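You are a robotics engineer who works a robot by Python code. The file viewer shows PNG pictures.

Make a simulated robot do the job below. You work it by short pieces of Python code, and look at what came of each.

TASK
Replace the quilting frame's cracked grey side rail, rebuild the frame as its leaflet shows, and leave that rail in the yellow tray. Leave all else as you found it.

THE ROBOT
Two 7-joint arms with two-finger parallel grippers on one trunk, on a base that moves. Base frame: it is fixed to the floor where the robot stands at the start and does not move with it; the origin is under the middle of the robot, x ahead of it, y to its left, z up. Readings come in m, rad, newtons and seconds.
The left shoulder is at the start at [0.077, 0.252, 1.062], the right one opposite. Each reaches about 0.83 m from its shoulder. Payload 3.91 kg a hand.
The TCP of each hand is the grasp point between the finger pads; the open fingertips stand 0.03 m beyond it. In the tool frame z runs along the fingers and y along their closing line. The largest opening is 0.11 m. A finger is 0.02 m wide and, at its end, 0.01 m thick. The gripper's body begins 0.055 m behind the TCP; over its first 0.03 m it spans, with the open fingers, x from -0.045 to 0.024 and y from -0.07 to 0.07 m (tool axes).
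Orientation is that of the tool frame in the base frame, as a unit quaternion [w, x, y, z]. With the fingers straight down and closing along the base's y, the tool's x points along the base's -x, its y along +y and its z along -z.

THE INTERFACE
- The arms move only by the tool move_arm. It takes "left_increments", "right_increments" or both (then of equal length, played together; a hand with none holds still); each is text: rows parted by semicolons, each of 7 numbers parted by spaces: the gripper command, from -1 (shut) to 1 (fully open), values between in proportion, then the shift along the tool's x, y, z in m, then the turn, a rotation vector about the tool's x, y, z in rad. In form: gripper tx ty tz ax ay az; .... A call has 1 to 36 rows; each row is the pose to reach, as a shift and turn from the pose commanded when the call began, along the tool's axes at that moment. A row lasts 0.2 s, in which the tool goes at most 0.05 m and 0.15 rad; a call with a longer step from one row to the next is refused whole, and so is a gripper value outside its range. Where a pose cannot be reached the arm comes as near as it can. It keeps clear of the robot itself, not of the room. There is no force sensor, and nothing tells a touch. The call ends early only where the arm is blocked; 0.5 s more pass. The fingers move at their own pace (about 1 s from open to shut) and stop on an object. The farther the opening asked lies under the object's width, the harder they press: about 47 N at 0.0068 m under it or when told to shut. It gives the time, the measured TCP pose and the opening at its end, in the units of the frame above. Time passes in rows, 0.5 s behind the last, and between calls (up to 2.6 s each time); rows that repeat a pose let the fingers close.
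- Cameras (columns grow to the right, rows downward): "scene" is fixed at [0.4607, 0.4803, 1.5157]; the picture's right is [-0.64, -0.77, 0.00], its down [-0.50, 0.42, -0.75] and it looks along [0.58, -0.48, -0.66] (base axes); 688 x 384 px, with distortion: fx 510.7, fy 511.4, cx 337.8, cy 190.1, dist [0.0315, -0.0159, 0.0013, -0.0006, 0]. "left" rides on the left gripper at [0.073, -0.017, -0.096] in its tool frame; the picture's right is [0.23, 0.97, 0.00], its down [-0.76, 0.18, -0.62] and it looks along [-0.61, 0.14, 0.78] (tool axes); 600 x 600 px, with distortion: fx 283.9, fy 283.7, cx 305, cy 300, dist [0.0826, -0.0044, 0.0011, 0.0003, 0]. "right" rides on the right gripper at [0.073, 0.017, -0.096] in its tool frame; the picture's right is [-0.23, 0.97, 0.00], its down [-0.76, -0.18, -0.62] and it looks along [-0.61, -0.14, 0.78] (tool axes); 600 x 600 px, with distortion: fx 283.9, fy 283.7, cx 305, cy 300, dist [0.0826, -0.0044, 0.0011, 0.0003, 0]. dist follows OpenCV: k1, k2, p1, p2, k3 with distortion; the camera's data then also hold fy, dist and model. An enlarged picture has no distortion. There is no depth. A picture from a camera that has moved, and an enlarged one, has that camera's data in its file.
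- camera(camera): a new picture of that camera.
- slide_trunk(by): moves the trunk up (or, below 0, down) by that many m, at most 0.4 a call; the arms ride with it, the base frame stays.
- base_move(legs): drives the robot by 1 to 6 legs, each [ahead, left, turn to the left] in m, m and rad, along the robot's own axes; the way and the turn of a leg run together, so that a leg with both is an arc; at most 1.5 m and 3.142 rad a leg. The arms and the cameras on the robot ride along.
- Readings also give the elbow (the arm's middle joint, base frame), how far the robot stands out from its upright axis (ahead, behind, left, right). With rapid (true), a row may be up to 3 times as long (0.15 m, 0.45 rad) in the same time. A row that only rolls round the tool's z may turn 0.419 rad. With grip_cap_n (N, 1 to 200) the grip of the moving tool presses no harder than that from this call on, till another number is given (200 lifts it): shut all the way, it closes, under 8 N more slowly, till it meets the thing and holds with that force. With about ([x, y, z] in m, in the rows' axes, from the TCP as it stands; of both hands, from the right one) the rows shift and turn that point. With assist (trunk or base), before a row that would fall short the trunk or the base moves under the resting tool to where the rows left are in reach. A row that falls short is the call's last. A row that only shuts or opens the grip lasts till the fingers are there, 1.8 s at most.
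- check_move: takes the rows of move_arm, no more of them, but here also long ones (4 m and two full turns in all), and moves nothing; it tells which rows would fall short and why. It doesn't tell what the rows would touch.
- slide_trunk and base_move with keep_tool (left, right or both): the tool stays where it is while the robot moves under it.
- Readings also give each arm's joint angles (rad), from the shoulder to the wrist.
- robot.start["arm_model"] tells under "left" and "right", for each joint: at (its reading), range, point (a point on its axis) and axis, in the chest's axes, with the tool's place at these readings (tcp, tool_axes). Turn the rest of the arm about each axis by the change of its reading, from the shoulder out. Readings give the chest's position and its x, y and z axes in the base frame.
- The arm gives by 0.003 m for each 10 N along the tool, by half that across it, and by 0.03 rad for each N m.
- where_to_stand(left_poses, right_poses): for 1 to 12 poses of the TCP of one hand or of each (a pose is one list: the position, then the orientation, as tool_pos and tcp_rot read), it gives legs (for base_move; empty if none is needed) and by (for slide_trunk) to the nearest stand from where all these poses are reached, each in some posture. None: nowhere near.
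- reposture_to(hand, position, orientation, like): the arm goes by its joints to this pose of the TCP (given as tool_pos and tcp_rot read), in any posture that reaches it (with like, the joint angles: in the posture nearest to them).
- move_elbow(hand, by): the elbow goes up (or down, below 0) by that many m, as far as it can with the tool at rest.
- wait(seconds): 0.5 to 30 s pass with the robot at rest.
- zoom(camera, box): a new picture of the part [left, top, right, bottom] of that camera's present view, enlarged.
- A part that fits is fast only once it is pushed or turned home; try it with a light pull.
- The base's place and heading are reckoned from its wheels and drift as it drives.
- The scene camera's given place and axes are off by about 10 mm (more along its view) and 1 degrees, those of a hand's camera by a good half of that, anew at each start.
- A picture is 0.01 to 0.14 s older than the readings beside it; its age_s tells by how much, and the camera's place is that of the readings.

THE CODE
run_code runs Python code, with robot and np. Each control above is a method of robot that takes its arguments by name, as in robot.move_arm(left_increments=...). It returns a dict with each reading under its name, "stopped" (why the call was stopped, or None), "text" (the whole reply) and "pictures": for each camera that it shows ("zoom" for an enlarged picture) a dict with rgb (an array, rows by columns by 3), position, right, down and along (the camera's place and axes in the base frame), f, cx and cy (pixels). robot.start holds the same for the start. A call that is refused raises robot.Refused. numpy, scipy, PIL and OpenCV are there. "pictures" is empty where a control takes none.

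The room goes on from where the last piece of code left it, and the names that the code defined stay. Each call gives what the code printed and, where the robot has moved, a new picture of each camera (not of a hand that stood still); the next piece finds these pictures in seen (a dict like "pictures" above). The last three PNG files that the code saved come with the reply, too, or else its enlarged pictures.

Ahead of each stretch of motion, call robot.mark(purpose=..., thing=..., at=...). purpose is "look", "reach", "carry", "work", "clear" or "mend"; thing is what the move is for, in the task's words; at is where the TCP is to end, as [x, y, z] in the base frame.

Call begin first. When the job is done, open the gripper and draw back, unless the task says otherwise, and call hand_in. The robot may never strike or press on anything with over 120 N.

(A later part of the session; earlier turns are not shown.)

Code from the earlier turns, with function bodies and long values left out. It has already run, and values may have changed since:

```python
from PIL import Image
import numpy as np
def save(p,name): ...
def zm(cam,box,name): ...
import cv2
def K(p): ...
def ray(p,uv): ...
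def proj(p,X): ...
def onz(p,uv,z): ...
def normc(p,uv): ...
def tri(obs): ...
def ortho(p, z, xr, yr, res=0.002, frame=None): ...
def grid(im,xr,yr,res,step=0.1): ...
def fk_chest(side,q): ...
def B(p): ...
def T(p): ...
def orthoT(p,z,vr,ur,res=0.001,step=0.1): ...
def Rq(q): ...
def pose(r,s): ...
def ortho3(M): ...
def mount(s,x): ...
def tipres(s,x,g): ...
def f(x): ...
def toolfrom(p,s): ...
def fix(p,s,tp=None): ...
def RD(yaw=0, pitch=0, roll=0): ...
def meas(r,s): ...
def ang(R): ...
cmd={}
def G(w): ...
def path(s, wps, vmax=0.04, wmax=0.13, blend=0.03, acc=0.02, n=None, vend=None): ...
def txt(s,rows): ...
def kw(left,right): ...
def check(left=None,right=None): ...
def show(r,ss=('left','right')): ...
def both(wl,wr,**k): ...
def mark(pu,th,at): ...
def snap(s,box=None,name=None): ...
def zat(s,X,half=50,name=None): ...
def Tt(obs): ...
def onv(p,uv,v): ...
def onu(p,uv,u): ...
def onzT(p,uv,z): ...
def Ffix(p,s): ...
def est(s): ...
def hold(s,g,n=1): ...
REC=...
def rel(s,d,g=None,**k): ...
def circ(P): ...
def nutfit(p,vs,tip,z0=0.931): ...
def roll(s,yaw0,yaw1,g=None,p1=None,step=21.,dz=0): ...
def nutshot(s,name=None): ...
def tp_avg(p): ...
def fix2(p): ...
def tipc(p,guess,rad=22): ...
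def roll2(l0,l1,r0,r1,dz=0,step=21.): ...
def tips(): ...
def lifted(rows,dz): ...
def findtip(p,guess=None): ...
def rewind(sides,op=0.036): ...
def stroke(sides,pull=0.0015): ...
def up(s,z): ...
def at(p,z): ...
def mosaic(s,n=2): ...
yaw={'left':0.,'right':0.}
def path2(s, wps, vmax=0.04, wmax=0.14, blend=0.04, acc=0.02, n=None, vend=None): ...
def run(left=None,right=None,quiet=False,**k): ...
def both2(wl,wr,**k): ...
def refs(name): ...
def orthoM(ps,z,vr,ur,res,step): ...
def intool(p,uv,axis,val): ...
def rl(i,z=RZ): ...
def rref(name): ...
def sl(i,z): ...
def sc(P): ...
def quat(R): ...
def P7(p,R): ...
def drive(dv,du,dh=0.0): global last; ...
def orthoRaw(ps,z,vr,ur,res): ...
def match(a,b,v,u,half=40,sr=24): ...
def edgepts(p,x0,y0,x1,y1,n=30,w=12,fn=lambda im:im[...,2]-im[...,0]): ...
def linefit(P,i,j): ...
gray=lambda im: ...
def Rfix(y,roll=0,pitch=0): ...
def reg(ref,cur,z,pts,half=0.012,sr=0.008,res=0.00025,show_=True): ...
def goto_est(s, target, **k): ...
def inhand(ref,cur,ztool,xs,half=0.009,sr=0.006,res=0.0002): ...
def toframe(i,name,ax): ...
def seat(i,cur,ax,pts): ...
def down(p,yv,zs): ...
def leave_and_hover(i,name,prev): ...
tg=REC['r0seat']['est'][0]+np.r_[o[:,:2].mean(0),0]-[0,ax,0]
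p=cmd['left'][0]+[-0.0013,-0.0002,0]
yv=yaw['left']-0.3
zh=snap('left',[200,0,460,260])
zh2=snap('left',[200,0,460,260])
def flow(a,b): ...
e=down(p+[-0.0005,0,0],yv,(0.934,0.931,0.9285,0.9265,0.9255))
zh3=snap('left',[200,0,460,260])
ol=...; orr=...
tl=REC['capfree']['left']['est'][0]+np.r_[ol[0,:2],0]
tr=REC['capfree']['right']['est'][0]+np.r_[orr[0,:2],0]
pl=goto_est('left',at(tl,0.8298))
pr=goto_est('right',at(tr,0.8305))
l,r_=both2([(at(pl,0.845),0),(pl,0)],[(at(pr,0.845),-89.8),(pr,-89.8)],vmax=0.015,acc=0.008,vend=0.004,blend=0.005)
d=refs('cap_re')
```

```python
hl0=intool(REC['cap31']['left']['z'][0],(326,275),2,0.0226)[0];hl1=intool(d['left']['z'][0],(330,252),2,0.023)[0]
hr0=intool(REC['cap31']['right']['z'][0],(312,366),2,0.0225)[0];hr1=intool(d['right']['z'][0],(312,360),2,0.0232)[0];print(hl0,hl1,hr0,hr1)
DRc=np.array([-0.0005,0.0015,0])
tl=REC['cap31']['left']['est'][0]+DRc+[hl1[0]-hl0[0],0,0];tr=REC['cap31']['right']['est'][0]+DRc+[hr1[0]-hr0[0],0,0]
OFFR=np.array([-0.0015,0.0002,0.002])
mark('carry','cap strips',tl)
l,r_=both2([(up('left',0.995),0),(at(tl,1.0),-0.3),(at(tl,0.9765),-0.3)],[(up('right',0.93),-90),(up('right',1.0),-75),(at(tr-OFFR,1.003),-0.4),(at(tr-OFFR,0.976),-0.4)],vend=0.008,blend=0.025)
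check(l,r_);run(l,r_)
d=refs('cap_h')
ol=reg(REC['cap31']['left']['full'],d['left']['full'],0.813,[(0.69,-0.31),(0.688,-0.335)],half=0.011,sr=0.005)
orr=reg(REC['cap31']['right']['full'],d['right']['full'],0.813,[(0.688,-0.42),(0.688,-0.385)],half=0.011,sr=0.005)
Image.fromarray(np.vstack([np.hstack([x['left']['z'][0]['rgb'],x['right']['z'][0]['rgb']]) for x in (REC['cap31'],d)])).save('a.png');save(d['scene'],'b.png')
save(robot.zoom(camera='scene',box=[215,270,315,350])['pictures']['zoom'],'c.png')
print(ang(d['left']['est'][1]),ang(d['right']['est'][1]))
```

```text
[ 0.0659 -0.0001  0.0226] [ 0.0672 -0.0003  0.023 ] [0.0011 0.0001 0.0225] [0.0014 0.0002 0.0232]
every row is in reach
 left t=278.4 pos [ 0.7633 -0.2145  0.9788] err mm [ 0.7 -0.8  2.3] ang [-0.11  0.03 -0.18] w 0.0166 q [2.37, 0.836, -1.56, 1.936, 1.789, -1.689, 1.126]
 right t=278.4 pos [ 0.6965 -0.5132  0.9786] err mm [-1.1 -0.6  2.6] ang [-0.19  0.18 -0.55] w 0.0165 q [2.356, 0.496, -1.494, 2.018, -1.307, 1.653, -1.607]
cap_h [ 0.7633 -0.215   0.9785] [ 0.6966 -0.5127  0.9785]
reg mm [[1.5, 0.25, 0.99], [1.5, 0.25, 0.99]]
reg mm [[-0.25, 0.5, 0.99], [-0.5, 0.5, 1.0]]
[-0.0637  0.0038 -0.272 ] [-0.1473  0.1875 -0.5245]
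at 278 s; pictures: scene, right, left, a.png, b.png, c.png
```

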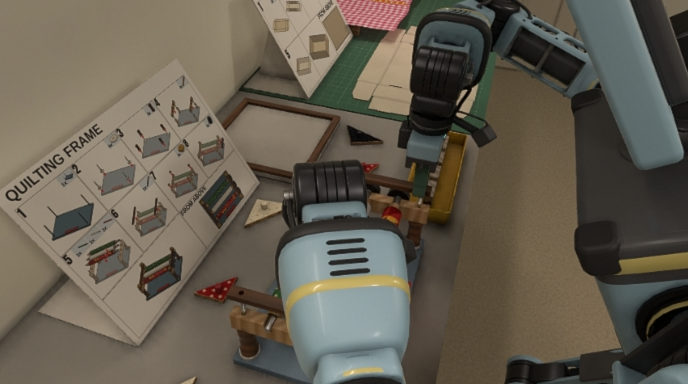

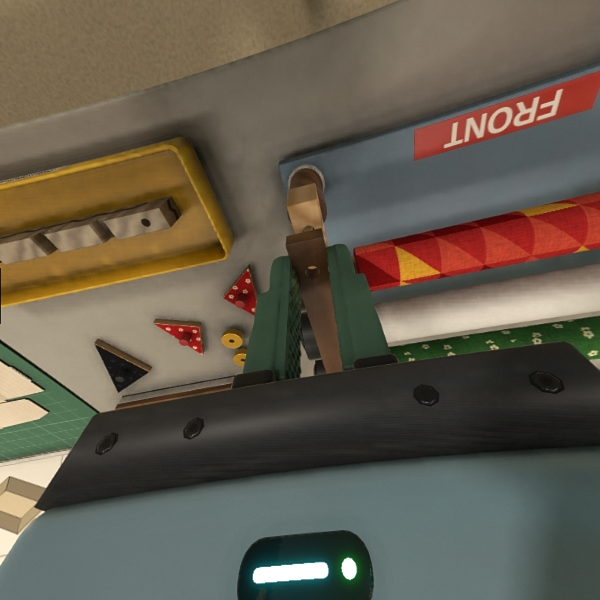

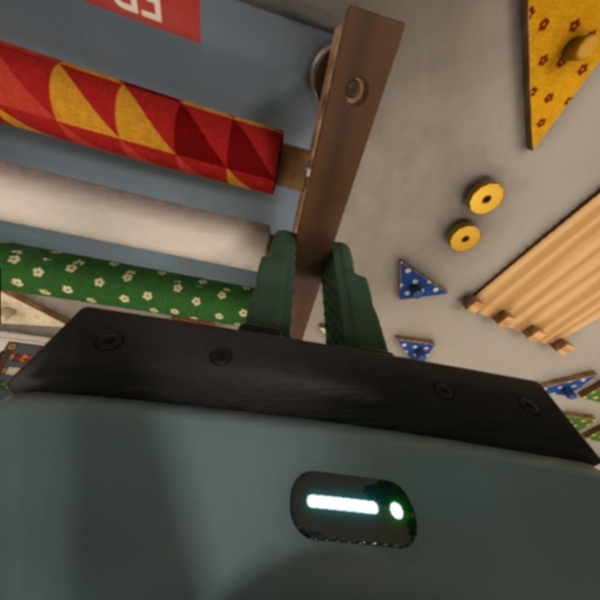

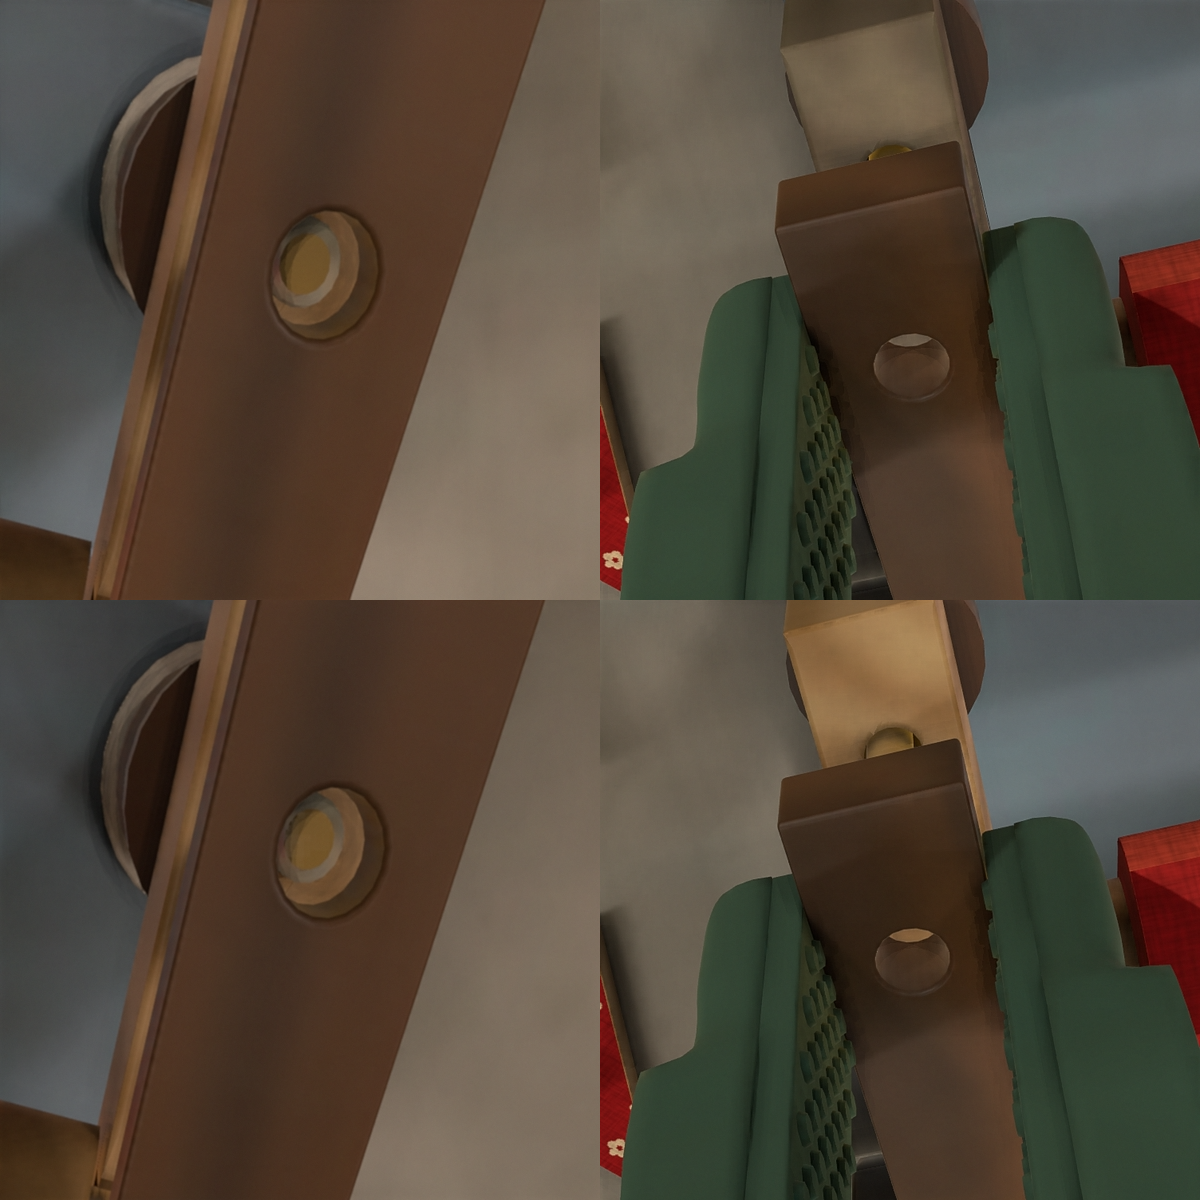

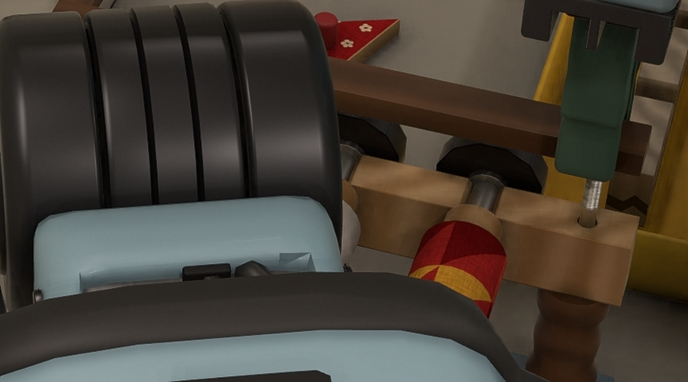

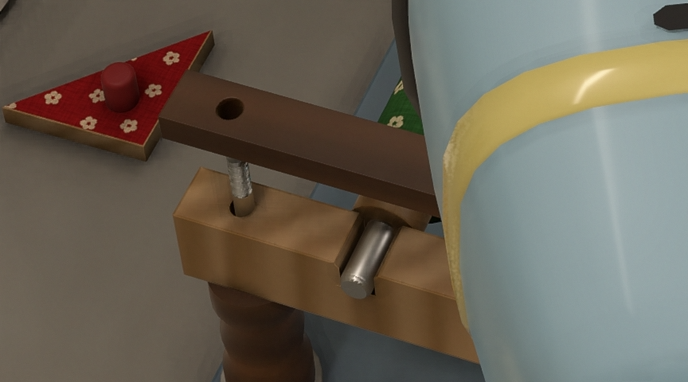

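```python
print('left rod in tool',intool(d['left']['z'][0],(309,248),2,0.0417),'hole',hl1)
def rigid(ref,cur,items,c,half=0.011):
    P=[];D=[]
    for z,v,u in items:
        o=reg(ref,cur,z,[(v,u)],half=half,sr=0.005,show_=False)[0]
        print('  ',(v,u),(o[:2]*1000).round(2),o[2].round(2))
        if o[2]>0.85:P.append((v-c[0],u-c[1]));D.append(o[:2])
    P=np.array(P);D=np.array(D);A=np.zeros((2*len(P),3));A[0::2,0]=1;A[1::2,1]=1;A[0::2,2]=-P[:,1];A[1::2,2]=P[:,0]
    x=np.linalg.lstsq(A,D.ravel(),rcond=None)[0];print('  drift mm',(x[:2]*1000).round(2),'deg',np.degrees(x[2]).round(2));return x
itR=[(0.813,0.688,-0.42),(0.813,0.688,-0.385),(0.806,0.83,-0.72),(0.806,0.84,-0.825),(0.813,0.68,-0.532)]
itL=[(0.813,0.69,-0.31),(0.806,0.665,-0.055),(0.806,0.845,-0.075),(0.806,0.70,-0.045)]
for nm in ('cap6','cap31'):
    for s,it in (('left',itL),('right',itR)):
        ref=REC[nm][s];x=rigid(ref['full'],d[s]['full'],it,ref['est'][0])
        tgt=ref['est'][0][:2]+x[:2]+[(hl1-hl0)[0] if s=='left' else (hr1-hr0)[0],0]
        print(nm,s,'move mm',((tgt-d[s]['est'][0][:2])*1000).round(2),'turn',(ang(ref['est'][1])[2]+np.degrees(x[2])-ang(d[s]['est'][1])[2]).round(2))
```

```text
left rod in tool [[0.0666 0.0008 0.0417]] hole [ 0.0672 -0.0003  0.023 ]
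   (0.69, -0.31) [-1.5   0.25] 1.0
   (0.665, -0.055) [-1.25 -5.  ] 0.35
   (0.845, -0.075) [1.  0.5] 0.99
   (0.7, -0.045) [0.75 0.75] 0.99
  drift mm [-0.4   0.39] deg -0.39
cap6 left move mm [-0.62  0.54] turn -0.47
   (0.688, -0.42) [0.   1.25] 0.98
   (0.688, -0.385) [0.   1.25] 1.0
   (0.83, -0.72) [ 1.5 -0.5] 0.98
   (0.84, -0.825) [ 1.75 -1.  ] 0.98
   (0.68, -0.532) [0.25 0.5 ] 0.98
  drift mm [0.58 0.21] deg 0.11
cap6 right move mm [-0.27 -1.88] turn 0.09
   (0.69, -0.31) [1.5  0.25] 0.99
   (0.665, -0.055) [-0.25  2.25] 0.99
   (0.845, -0.075) [1.5 2. ] 0.99
   (0.7, -0.045) [0.25 2.25] 1.0
  drift mm [1.1  1.82] deg 0.21
cap31 left move mm [0.91 1.55] turn 0.07
   (0.688, -0.42) [-0.25  0.5 ] 0.99
   (0.688, -0.385) [-0.5  0.5] 1.0
   (0.83, -0.72) [0.25 0.5 ] 0.98
   (0.84, -0.825) [0.5  0.25] 0.97
   (0.68, -0.532) [-0.25  0.5 ] 0.98
  drift mm [-0.15  0.37] deg 0.09
cap31 right move mm [-0.24 -0.84] turn 0.07
at 278 s; pictures: none, as the robot has not moved
```

```python
mark('work','cap strips',at(tl,0.942))
pl=cmd['left'][0]+[0.0005,0.001,-0.0068];pr=cmd['right'][0]+[-0.0003,-0.0013,-0.0065]
run(*both2([(pl,None)],[(pr,None)],vmax=0.003,acc=0.004))
d=refs('cap_h2')
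for nm in ('cap6','cap31'):
    for s,it in (('right',itR),):
        ref=REC[nm][s];x=rigid(ref['full'],d[s]['full'],it,ref['est'][0])
        tgt=ref['est'][0][:2]+x[:2]+[(hl1-hl0)[0] if s=='left' else (hr1-hr0)[0],0]
        print(nm,s,'move mm',((tgt-d[s]['est'][0][:2])*1000).round(2),'turn',(ang(ref['est'][1])[2]+np.degrees(x[2])-ang(d[s]['est'][1])[2]).round(2))
Image.fromarray(np.vstack([np.hstack([x['left']['z'][0]['rgb'],x['right']['z'][0]['rgb']]) for x in (REC['cap31'],d)])).save('a.png');save(d['scene'],'b.png')
save(robot.zoom(camera='scene',box=[215,270,315,350])['pictures']['zoom'],'c.png')
```

```text
left t=279.2 pos [ 0.764  -0.2124  0.9704] err mm [0.8 0.3 0.7] ang [-0.11  0.03 -0.18] w 0.0166 q [2.356, 0.841, -1.564, 1.941, 1.775, -1.679, 1.122]
 right t=279.2 pos [ 0.6952 -0.5142  0.9719] err mm [-2.  -0.2  2.4] ang [-0.19  0.18 -0.66] w 0.0165 q [2.344, 0.503, -1.501, 2.028, -1.321, 1.644, -1.604]
cap_h2 [ 0.7639 -0.2134  0.9698] [ 0.6956 -0.5138  0.9723]
   (0.688, -0.42) [-0.25  1.5 ] 0.99
   (0.688, -0.385) [-0.25  1.75] 1.0
   (0.83, -0.72) [ 1.  -0.5] 0.97
   (0.84, -0.825) [ 1.5  -1.75] 0.98
   (0.68, -0.532) [0.   0.75] 0.98
  drift mm [0.34 0.3 ] deg 0.05
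cap6 right move mm [ 0.55 -0.73] turn 0.12
   (0.688, -0.42) [-0.5  1. ] 0.99
   (0.688, -0.385) [-0.5  1. ] 1.0
   (0.83, -0.72) [-0.25  0.25] 0.98
   (0.84, -0.825) [ 0.25 -0.25] 0.99
   (0.68, -0.532) [-0.5  1. ] 0.99
  drift mm [-0.31  0.59] deg 0.01
cap31 right move mm [0.66 0.43] turn 0.08
at 279 s; pictures: scene, right, left, a.png, b.png, c.png
```

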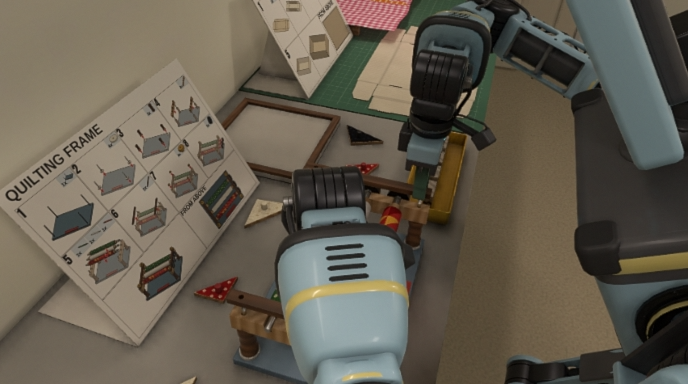

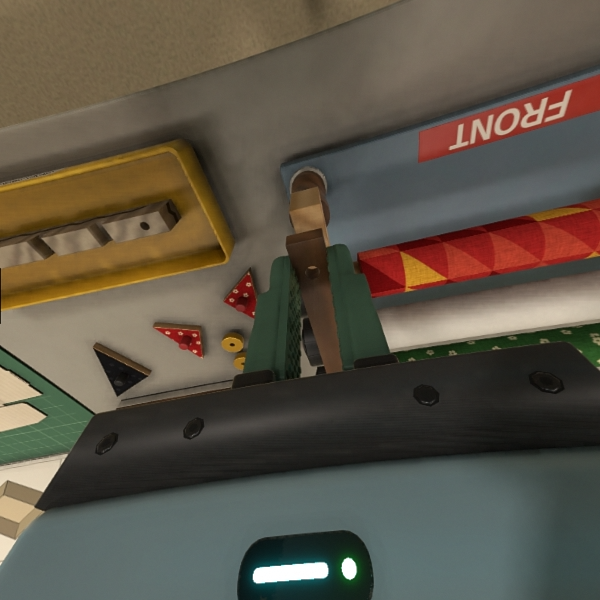

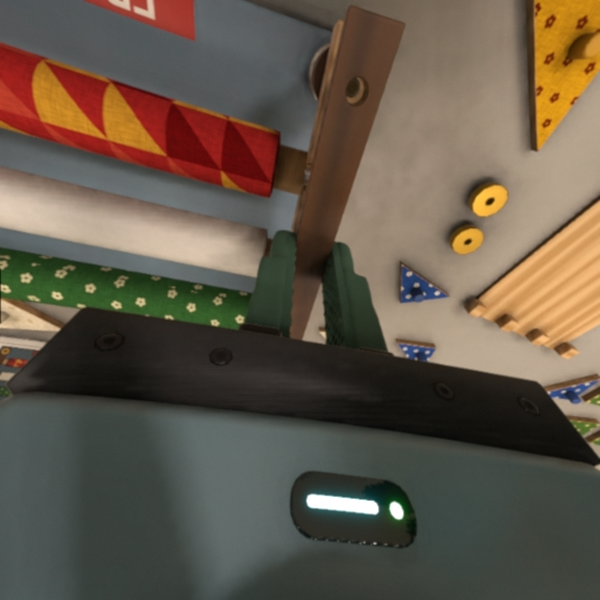

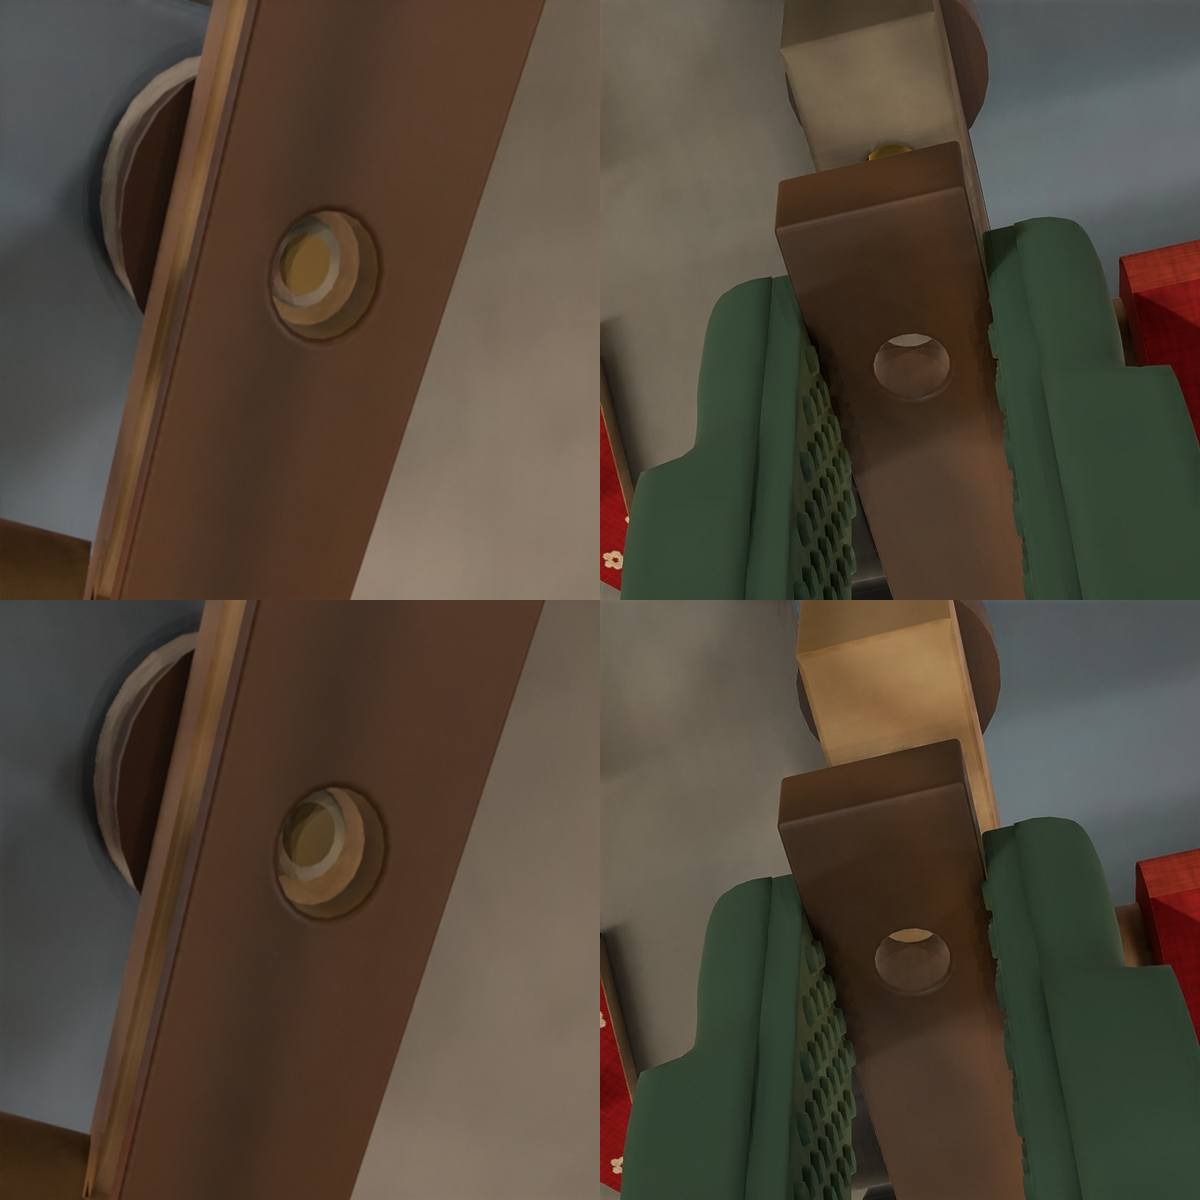

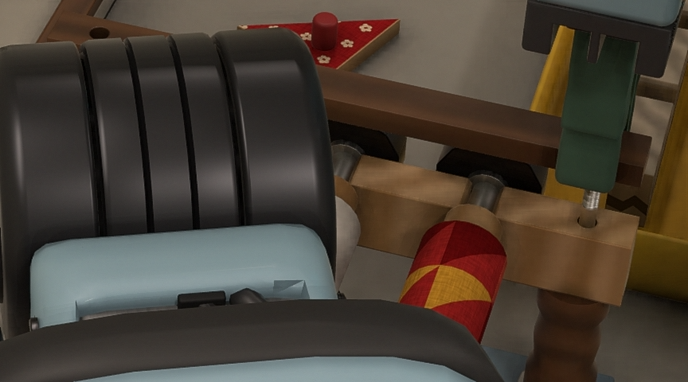

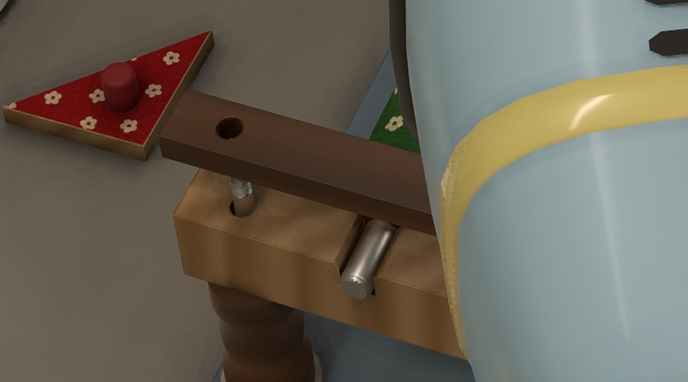

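```python
pl=cmd['left'][0]+[-0.0004,-0.0003,-0.008];pr=cmd['right'][0]+[0.0002,0,-0.010]
run(*both2([(pl,-0.45)],[(pr,-0.3)],vmax=0.0025,acc=0.004))
d=refs('cap_in')
Image.fromarray(np.hstack([d['left']['z'][0]['rgb'],d['right']['z'][0]['rgb']])).save('a.png');save(d['scene'],'b.png')
save(robot.zoom(camera='scene',box=[215,270,315,350])['pictures']['zoom'],'c.png')
```

```text
left t=280.6 pos [ 0.7636 -0.2116  0.9609] err mm [ 0.8  1.4 -0.8] ang [-0.11  0.03 -0.18] w 0.0166 q [2.342, 0.845, -1.569, 1.951, 1.761, -1.667, 1.127]
 right t=280.6 pos [ 0.6962 -0.5127  0.9611] err mm [-1.2  1.3  1.6] ang [-0.04  0.25 -0.66] w 0.0165 q [2.327, 0.503, -1.511, 2.039, -1.344, 1.632, -1.6]
cap_in [ 0.7628 -0.2123  0.9614] [ 0.6962 -0.5131  0.9618]
at 281 s; pictures: scene, right, left, a.png, b.png, c.png
```

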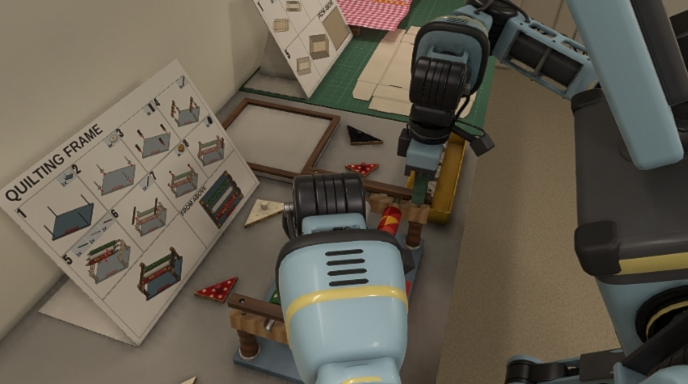

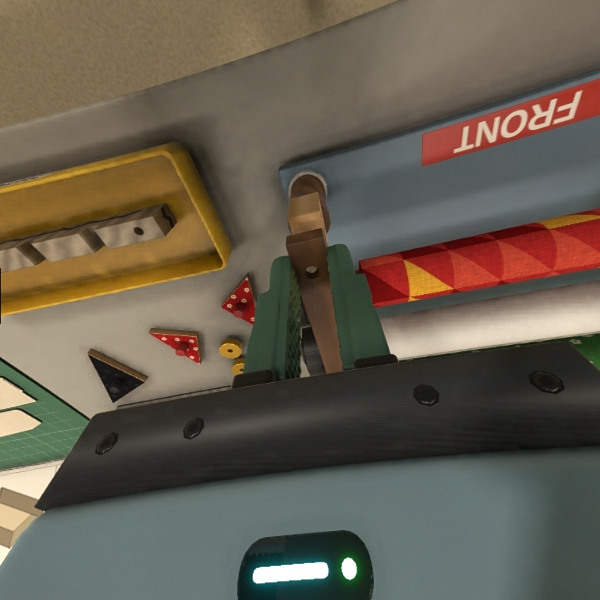

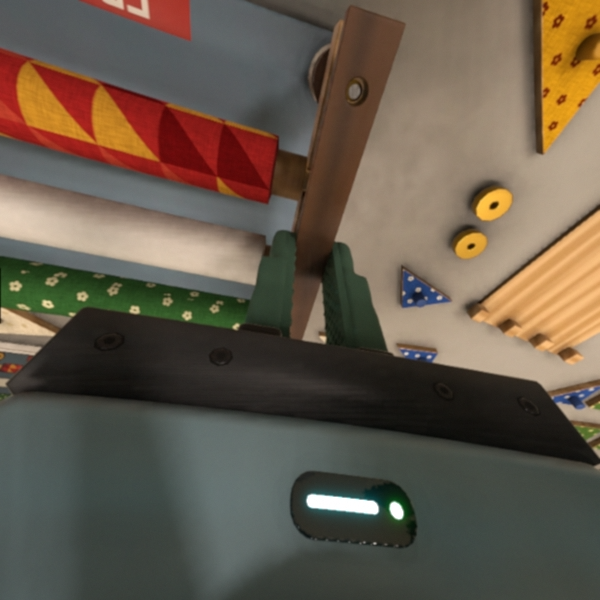

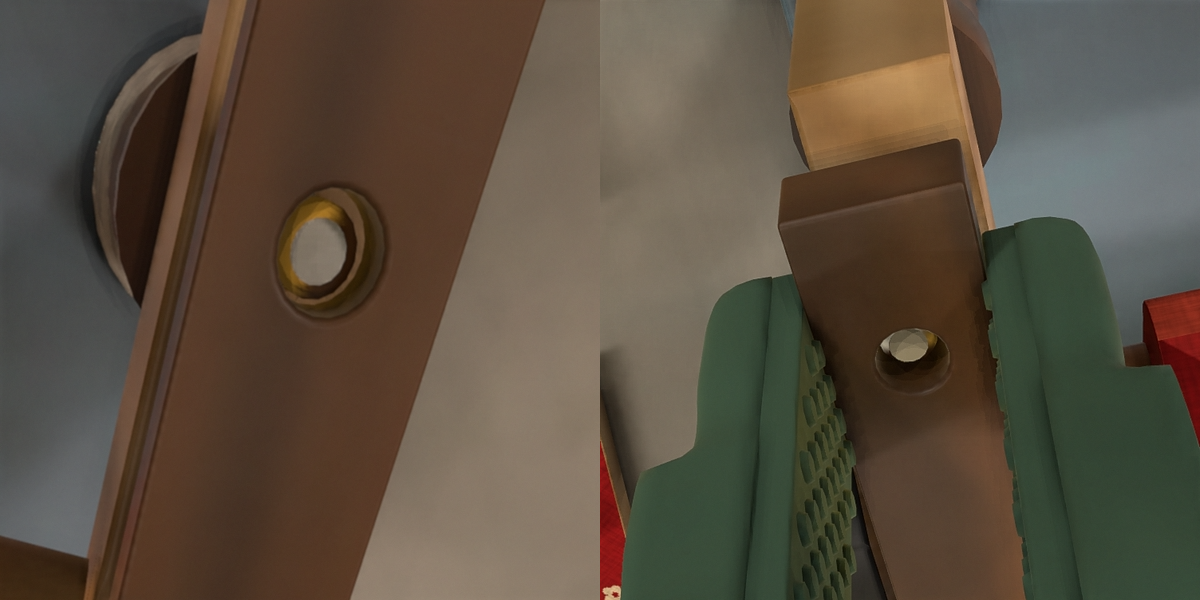

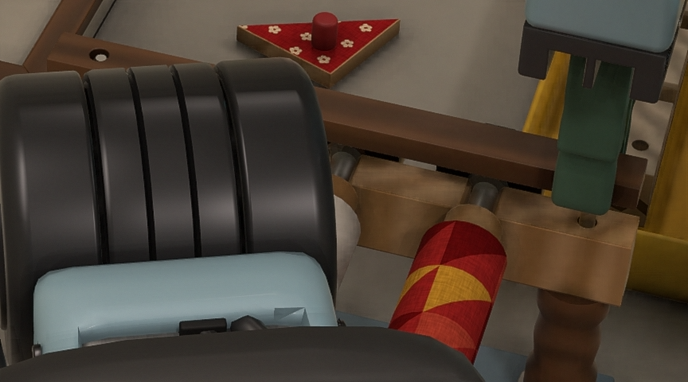

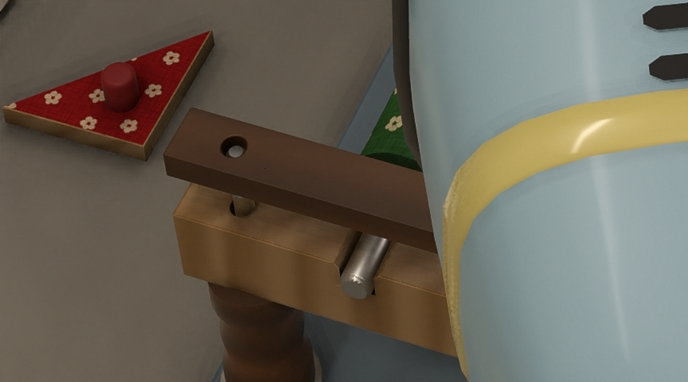

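```python
import inspect
a=snap('left');b=snap('right');c=snap('scene') if False else robot.camera(camera='scene')['pictures']['scene']
Image.fromarray(np.hstack([a['rgb'],b['rgb']])).save('a.png')
Image.fromarray(c['rgb']).resize((1376,768),Image.LANCZOS).save('b.png')
print(est('left'),est('right'))
```

```text
(array([ 0.7628, -0.2123,  0.9614]), array([[-1.    ,  0.0022, -0.0008],
       [ 0.0022,  1.    , -0.0005],
       [ 0.0008, -0.0005, -1.    ]])) (array([ 0.6962, -0.5131,  0.9618]), array([[-0.9999,  0.0103, -0.0041],
       [ 0.0103,  0.9999, -0.0015],
       [ 0.0041, -0.0016, -1.    ]]))
at 281 s; pictures: a.png, b.png
```

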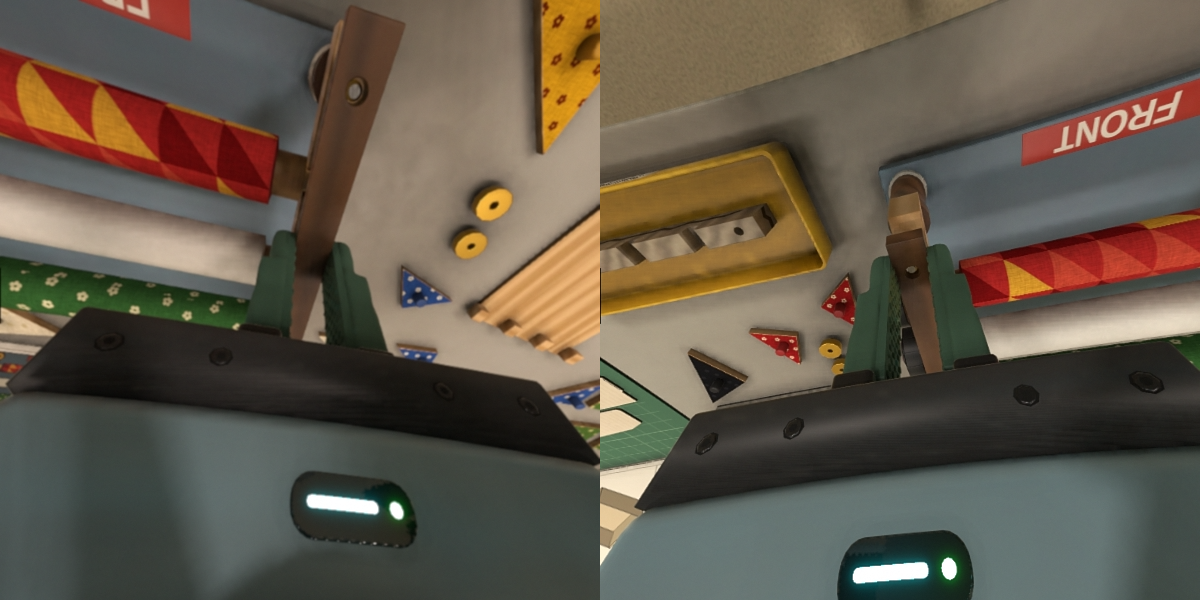

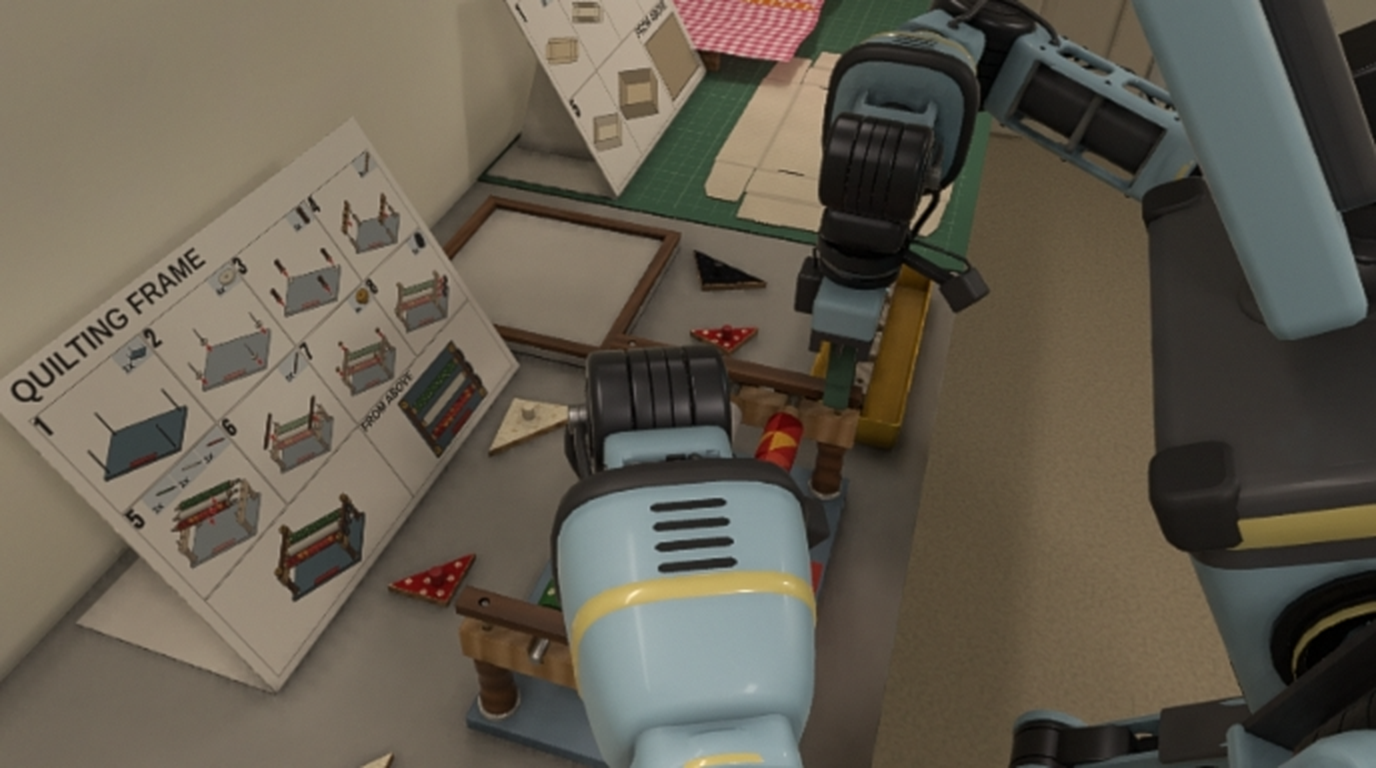

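```python
mark('carry','cap strips',at(cmd['left'][0],0.9425))
l,r=both2([(up('left',0.9412),)],[(up('right',0.9392),)],vmax=0.007,acc=0.004)
print(len(l))
run(left=l,right=r)
z1=robot.zoom(camera='scene',box=[295,160,440,240])['pictures']['zoom']['rgb'];z2=robot.zoom(camera='scene',box=[215,270,315,350])['pictures']['zoom']['rgb']
Image.fromarray(z1).save('a.png');Image.fromarray(z2).save('b.png')
print(est('left'),est('right'))
```

```text
5
 left t=281.8 pos [ 0.7623 -0.213   0.9487] err mm [-0.5  0.1  7.5] ang [-0.18 -0.19 -0.29] w 0.0166 q [2.34, 0.85, -1.595, 1.958, 1.747, -1.637, 1.124]
 right t=281.8 pos [ 0.696  -0.5138  0.9507] err mm [-1.4  0.1 11.5] ang [-0.08  0.14 -0.55] w 0.0165 q [2.332, 0.504, -1.541, 2.04, -1.353, 1.606, -1.606]
(array([ 0.7623, -0.2133,  0.9493]), array([[-1.    ,  0.0051,  0.0028],
       [ 0.005 ,  1.    , -0.0031],
       [-0.0029, -0.0031, -1.    ]])) (array([ 0.696 , -0.5136,  0.9511]), array([[-1.    ,  0.0083, -0.0028],
       [ 0.0084,  1.    , -0.0015],
       [ 0.0028, -0.0015, -1.    ]]))
at 282 s; pictures: scene, right, left, a.png, b.png
```

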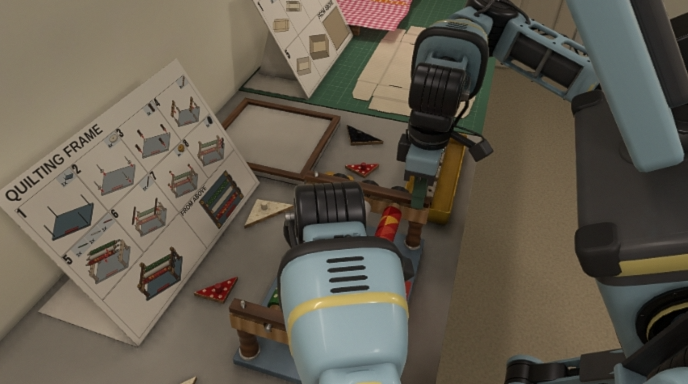

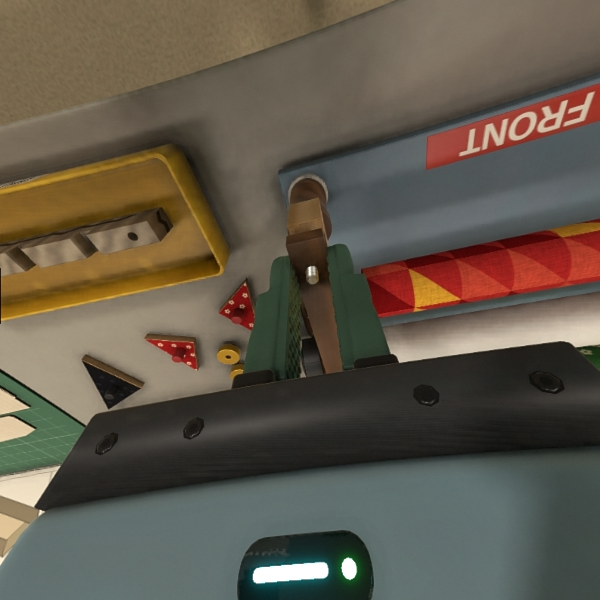

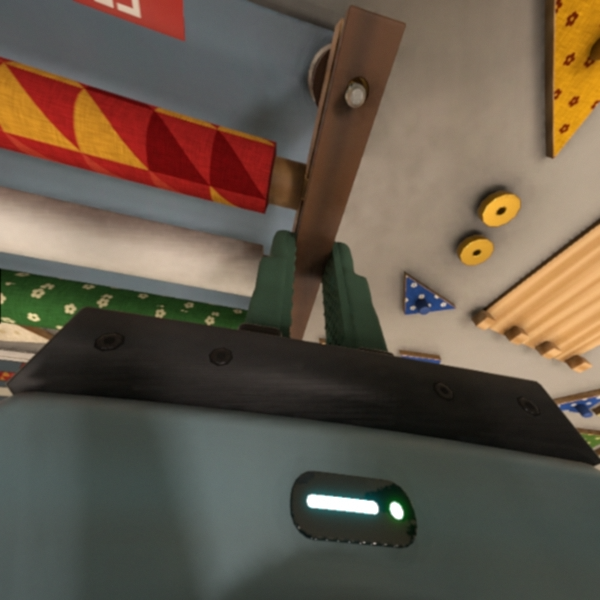

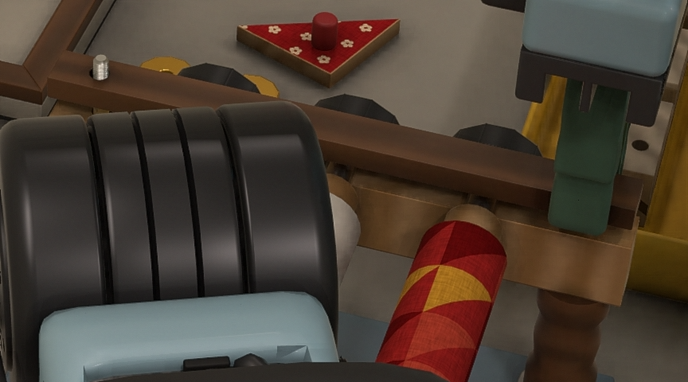

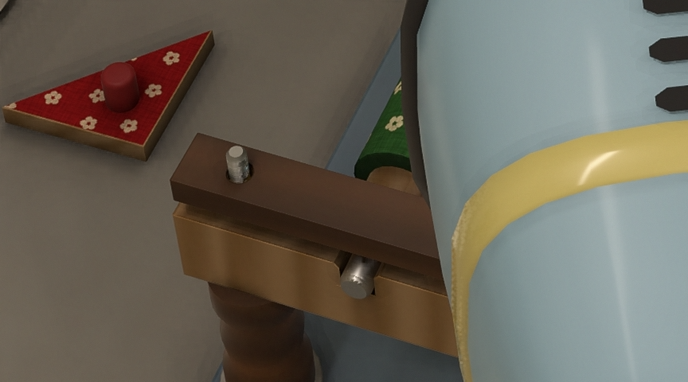

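```python
a=snap('left',[230,0,430,200]);b=snap('left',[200,130,400,330]);c=snap('right',[230,190,390,350]);
Image.fromarray(np.hstack([a['rgb'],b['rgb'],c['rgb']])).save('a.png')
z=robot.zoom(camera='scene',box=[370,175,440,235])['pictures']['zoom']['rgb'];Image.fromarray(z).save('b.png')
print(toolfrom(a,'left')[0],T(toolfrom(a,'left')[0]),T(toolfrom(c,'right')[0]))
for k in ['capseat','cap6','cap31','capdown','cap_re','cap_h','cap_h2','cap_in']:
    x=REC[k];print(k,type(x),x.keys() if hasattr(x,'keys') else '')
```

```text
[0.7519 0.2478 0.9498] [ 0.7623 -0.2137  0.9498] [ 0.696  -0.5134  0.9514]
capseat <class 'dict'> dict_keys(['left', 'right', 'scene'])
cap6 <class 'dict'> dict_keys(['left', 'right', 'scene'])
cap31 <class 'dict'> dict_keys(['left', 'right', 'scene', 'scene2'])
capdown <class 'dict'> dict_keys(['left', 'right', 'scene'])
cap_re <class 'dict'> dict_keys(['left', 'right', 'scene'])
cap_h <class 'dict'> dict_keys(['left', 'right', 'scene'])
cap_h2 <class 'dict'> dict_keys(['left', 'right', 'scene'])
cap_in <class 'dict'> dict_keys(['left', 'right', 'scene'])
at 282 s; pictures: a.png, b.png
```

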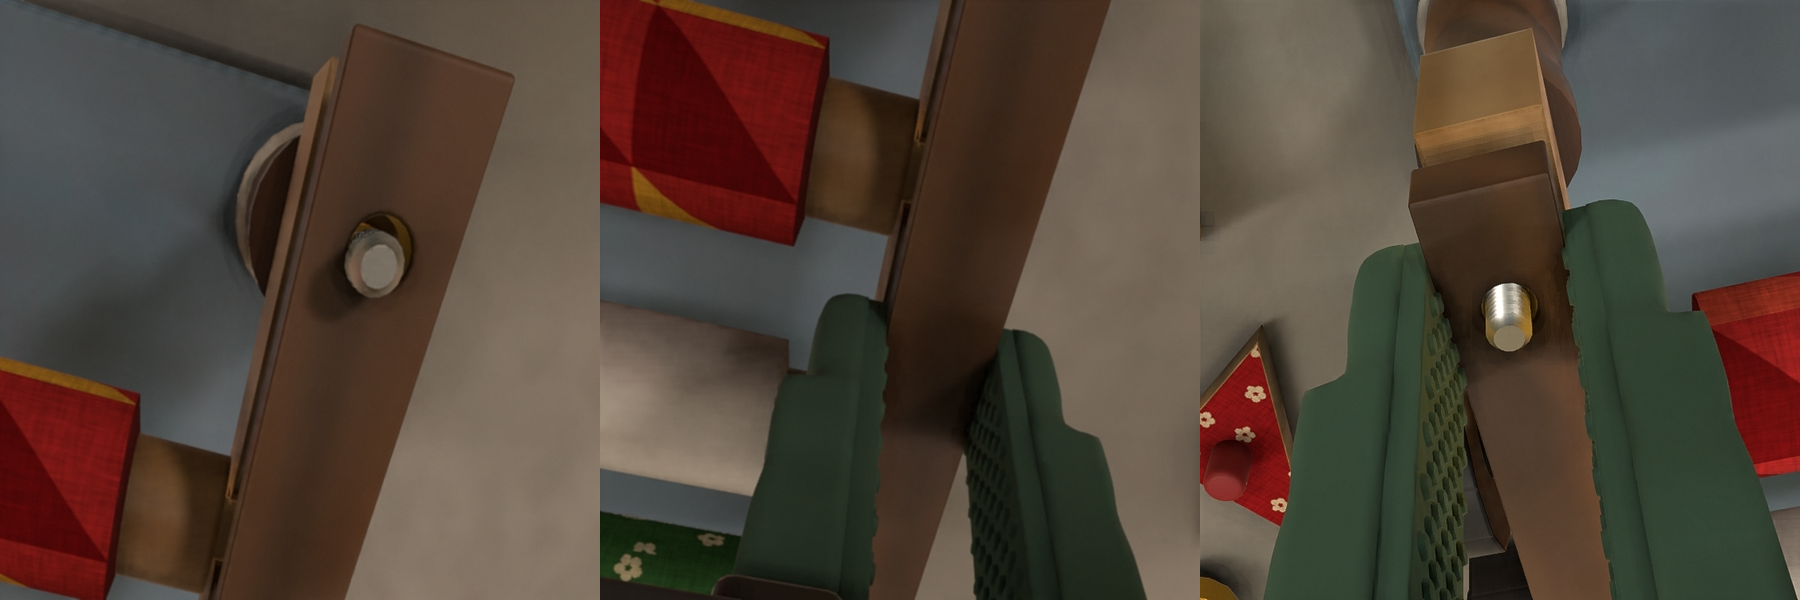

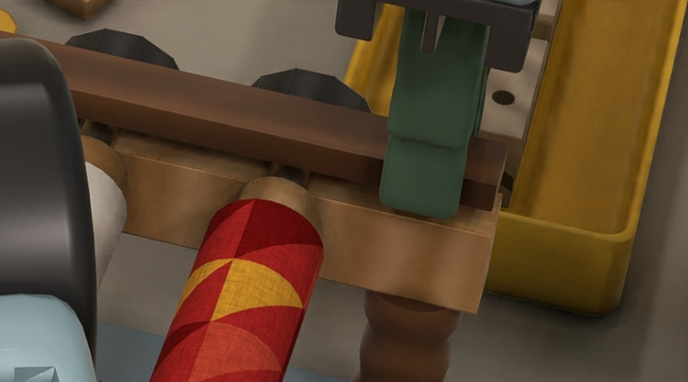

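```python
R0=REC['capseat']
for s in ('left','right'):
    p=R0[s];print(s,p['rgb'].shape,T(toolfrom(p,s)[0]),p.get('w'))
for k in ['cap6','cap31','capdown','cap_re','cap_h','cap_h2','cap_in']:
    print(k,[ (np.round(T(toolfrom(REC[k][s],s)[0]),4),REC[k][s].get('w')) for s in ('left','right')])
a=snap('left');b=snap('right')
Image.fromarray(np.vstack([np.hstack([R0['left']['rgb'][:400],R0['right']['rgb'][:400]]),np.hstack([a['rgb'][:400],b['rgb'][:400]])])).save('a.png')
print(R0['scene']['rgb'].shape)
Image.fromarray(R0['scene']['rgb']).resize((1376,768),Image.LANCZOS).save('b.png')
```

```text
Traceback (most recent call last):
  File "code123", line 3, in <module>
    p=R0[s];print(s,p['rgb'].shape,T(toolfrom(p,s)[0]),p.get('w'))
                    ~^^^^^^^
KeyError: 'rgb'
at 282 s; pictures: none, as the robot has not moved
```

```python
for k in ['capseat','cap6','cap31','capdown','cap_re','cap_h','cap_h2','cap_in']:
    print(k,[ (np.round(REC[k][s]['est'][0],4),REC[k][s]['full'].get('w')) for s in ('left','right')])
cur=refs('cap_stuck')
def row(d): return np.hstack([d['left']['z'][0]['rgb'],d['left']['z'][1]['rgb'],d['right']['z'][0]['rgb']])
Image.fromarray(np.vstack([row(REC['capseat']),row(cur)])).save('a.png')
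Image.fromarray(np.vstack([REC['capseat']['scene']['rgb'],REC['cap6']['scene']['rgb'],cur['scene']['rgb']])).save('b.png')
```

```text
capseat [(array([ 0.7621, -0.2141,  0.942 ]), 0.0165), (array([ 0.6956, -0.515 ,  0.9419]), 0.0178)]
cap6 [(array([ 0.7619, -0.2148,  0.9488]), 0.0165), (array([ 0.6956, -0.5148,  0.9469]), 0.0164)]
cap31 [(array([ 0.7619, -0.2152,  0.9726]), 0.0165), (array([ 0.6963, -0.5139,  0.9734]), 0.0164)]
capdown [(array([ 0.7635, -0.1204,  0.8296]), 0.0165), (array([ 0.781 , -0.6889,  0.8317]), 0.0164)]
cap_re [(array([ 0.7637, -0.1184,  0.8304]), 0.0166), (array([ 0.7805, -0.6874,  0.8316]), 0.0165)]
cap_h [(array([ 0.7633, -0.215 ,  0.9785]), 0.0166), (array([ 0.6966, -0.5127,  0.9785]), 0.0165)]
cap_h2 [(array([ 0.7639, -0.2134,  0.9698]), 0.0166), (array([ 0.6956, -0.5138,  0.9723]), 0.0165)]
cap_in [(array([ 0.7628, -0.2123,  0.9614]), 0.0166), (array([ 0.6962, -0.5131,  0.9618]), 0.0165)]
cap_stuck [ 0.7623 -0.2133  0.9493] [ 0.696  -0.5136  0.9511]
at 282 s; pictures: a.png, b.png
```

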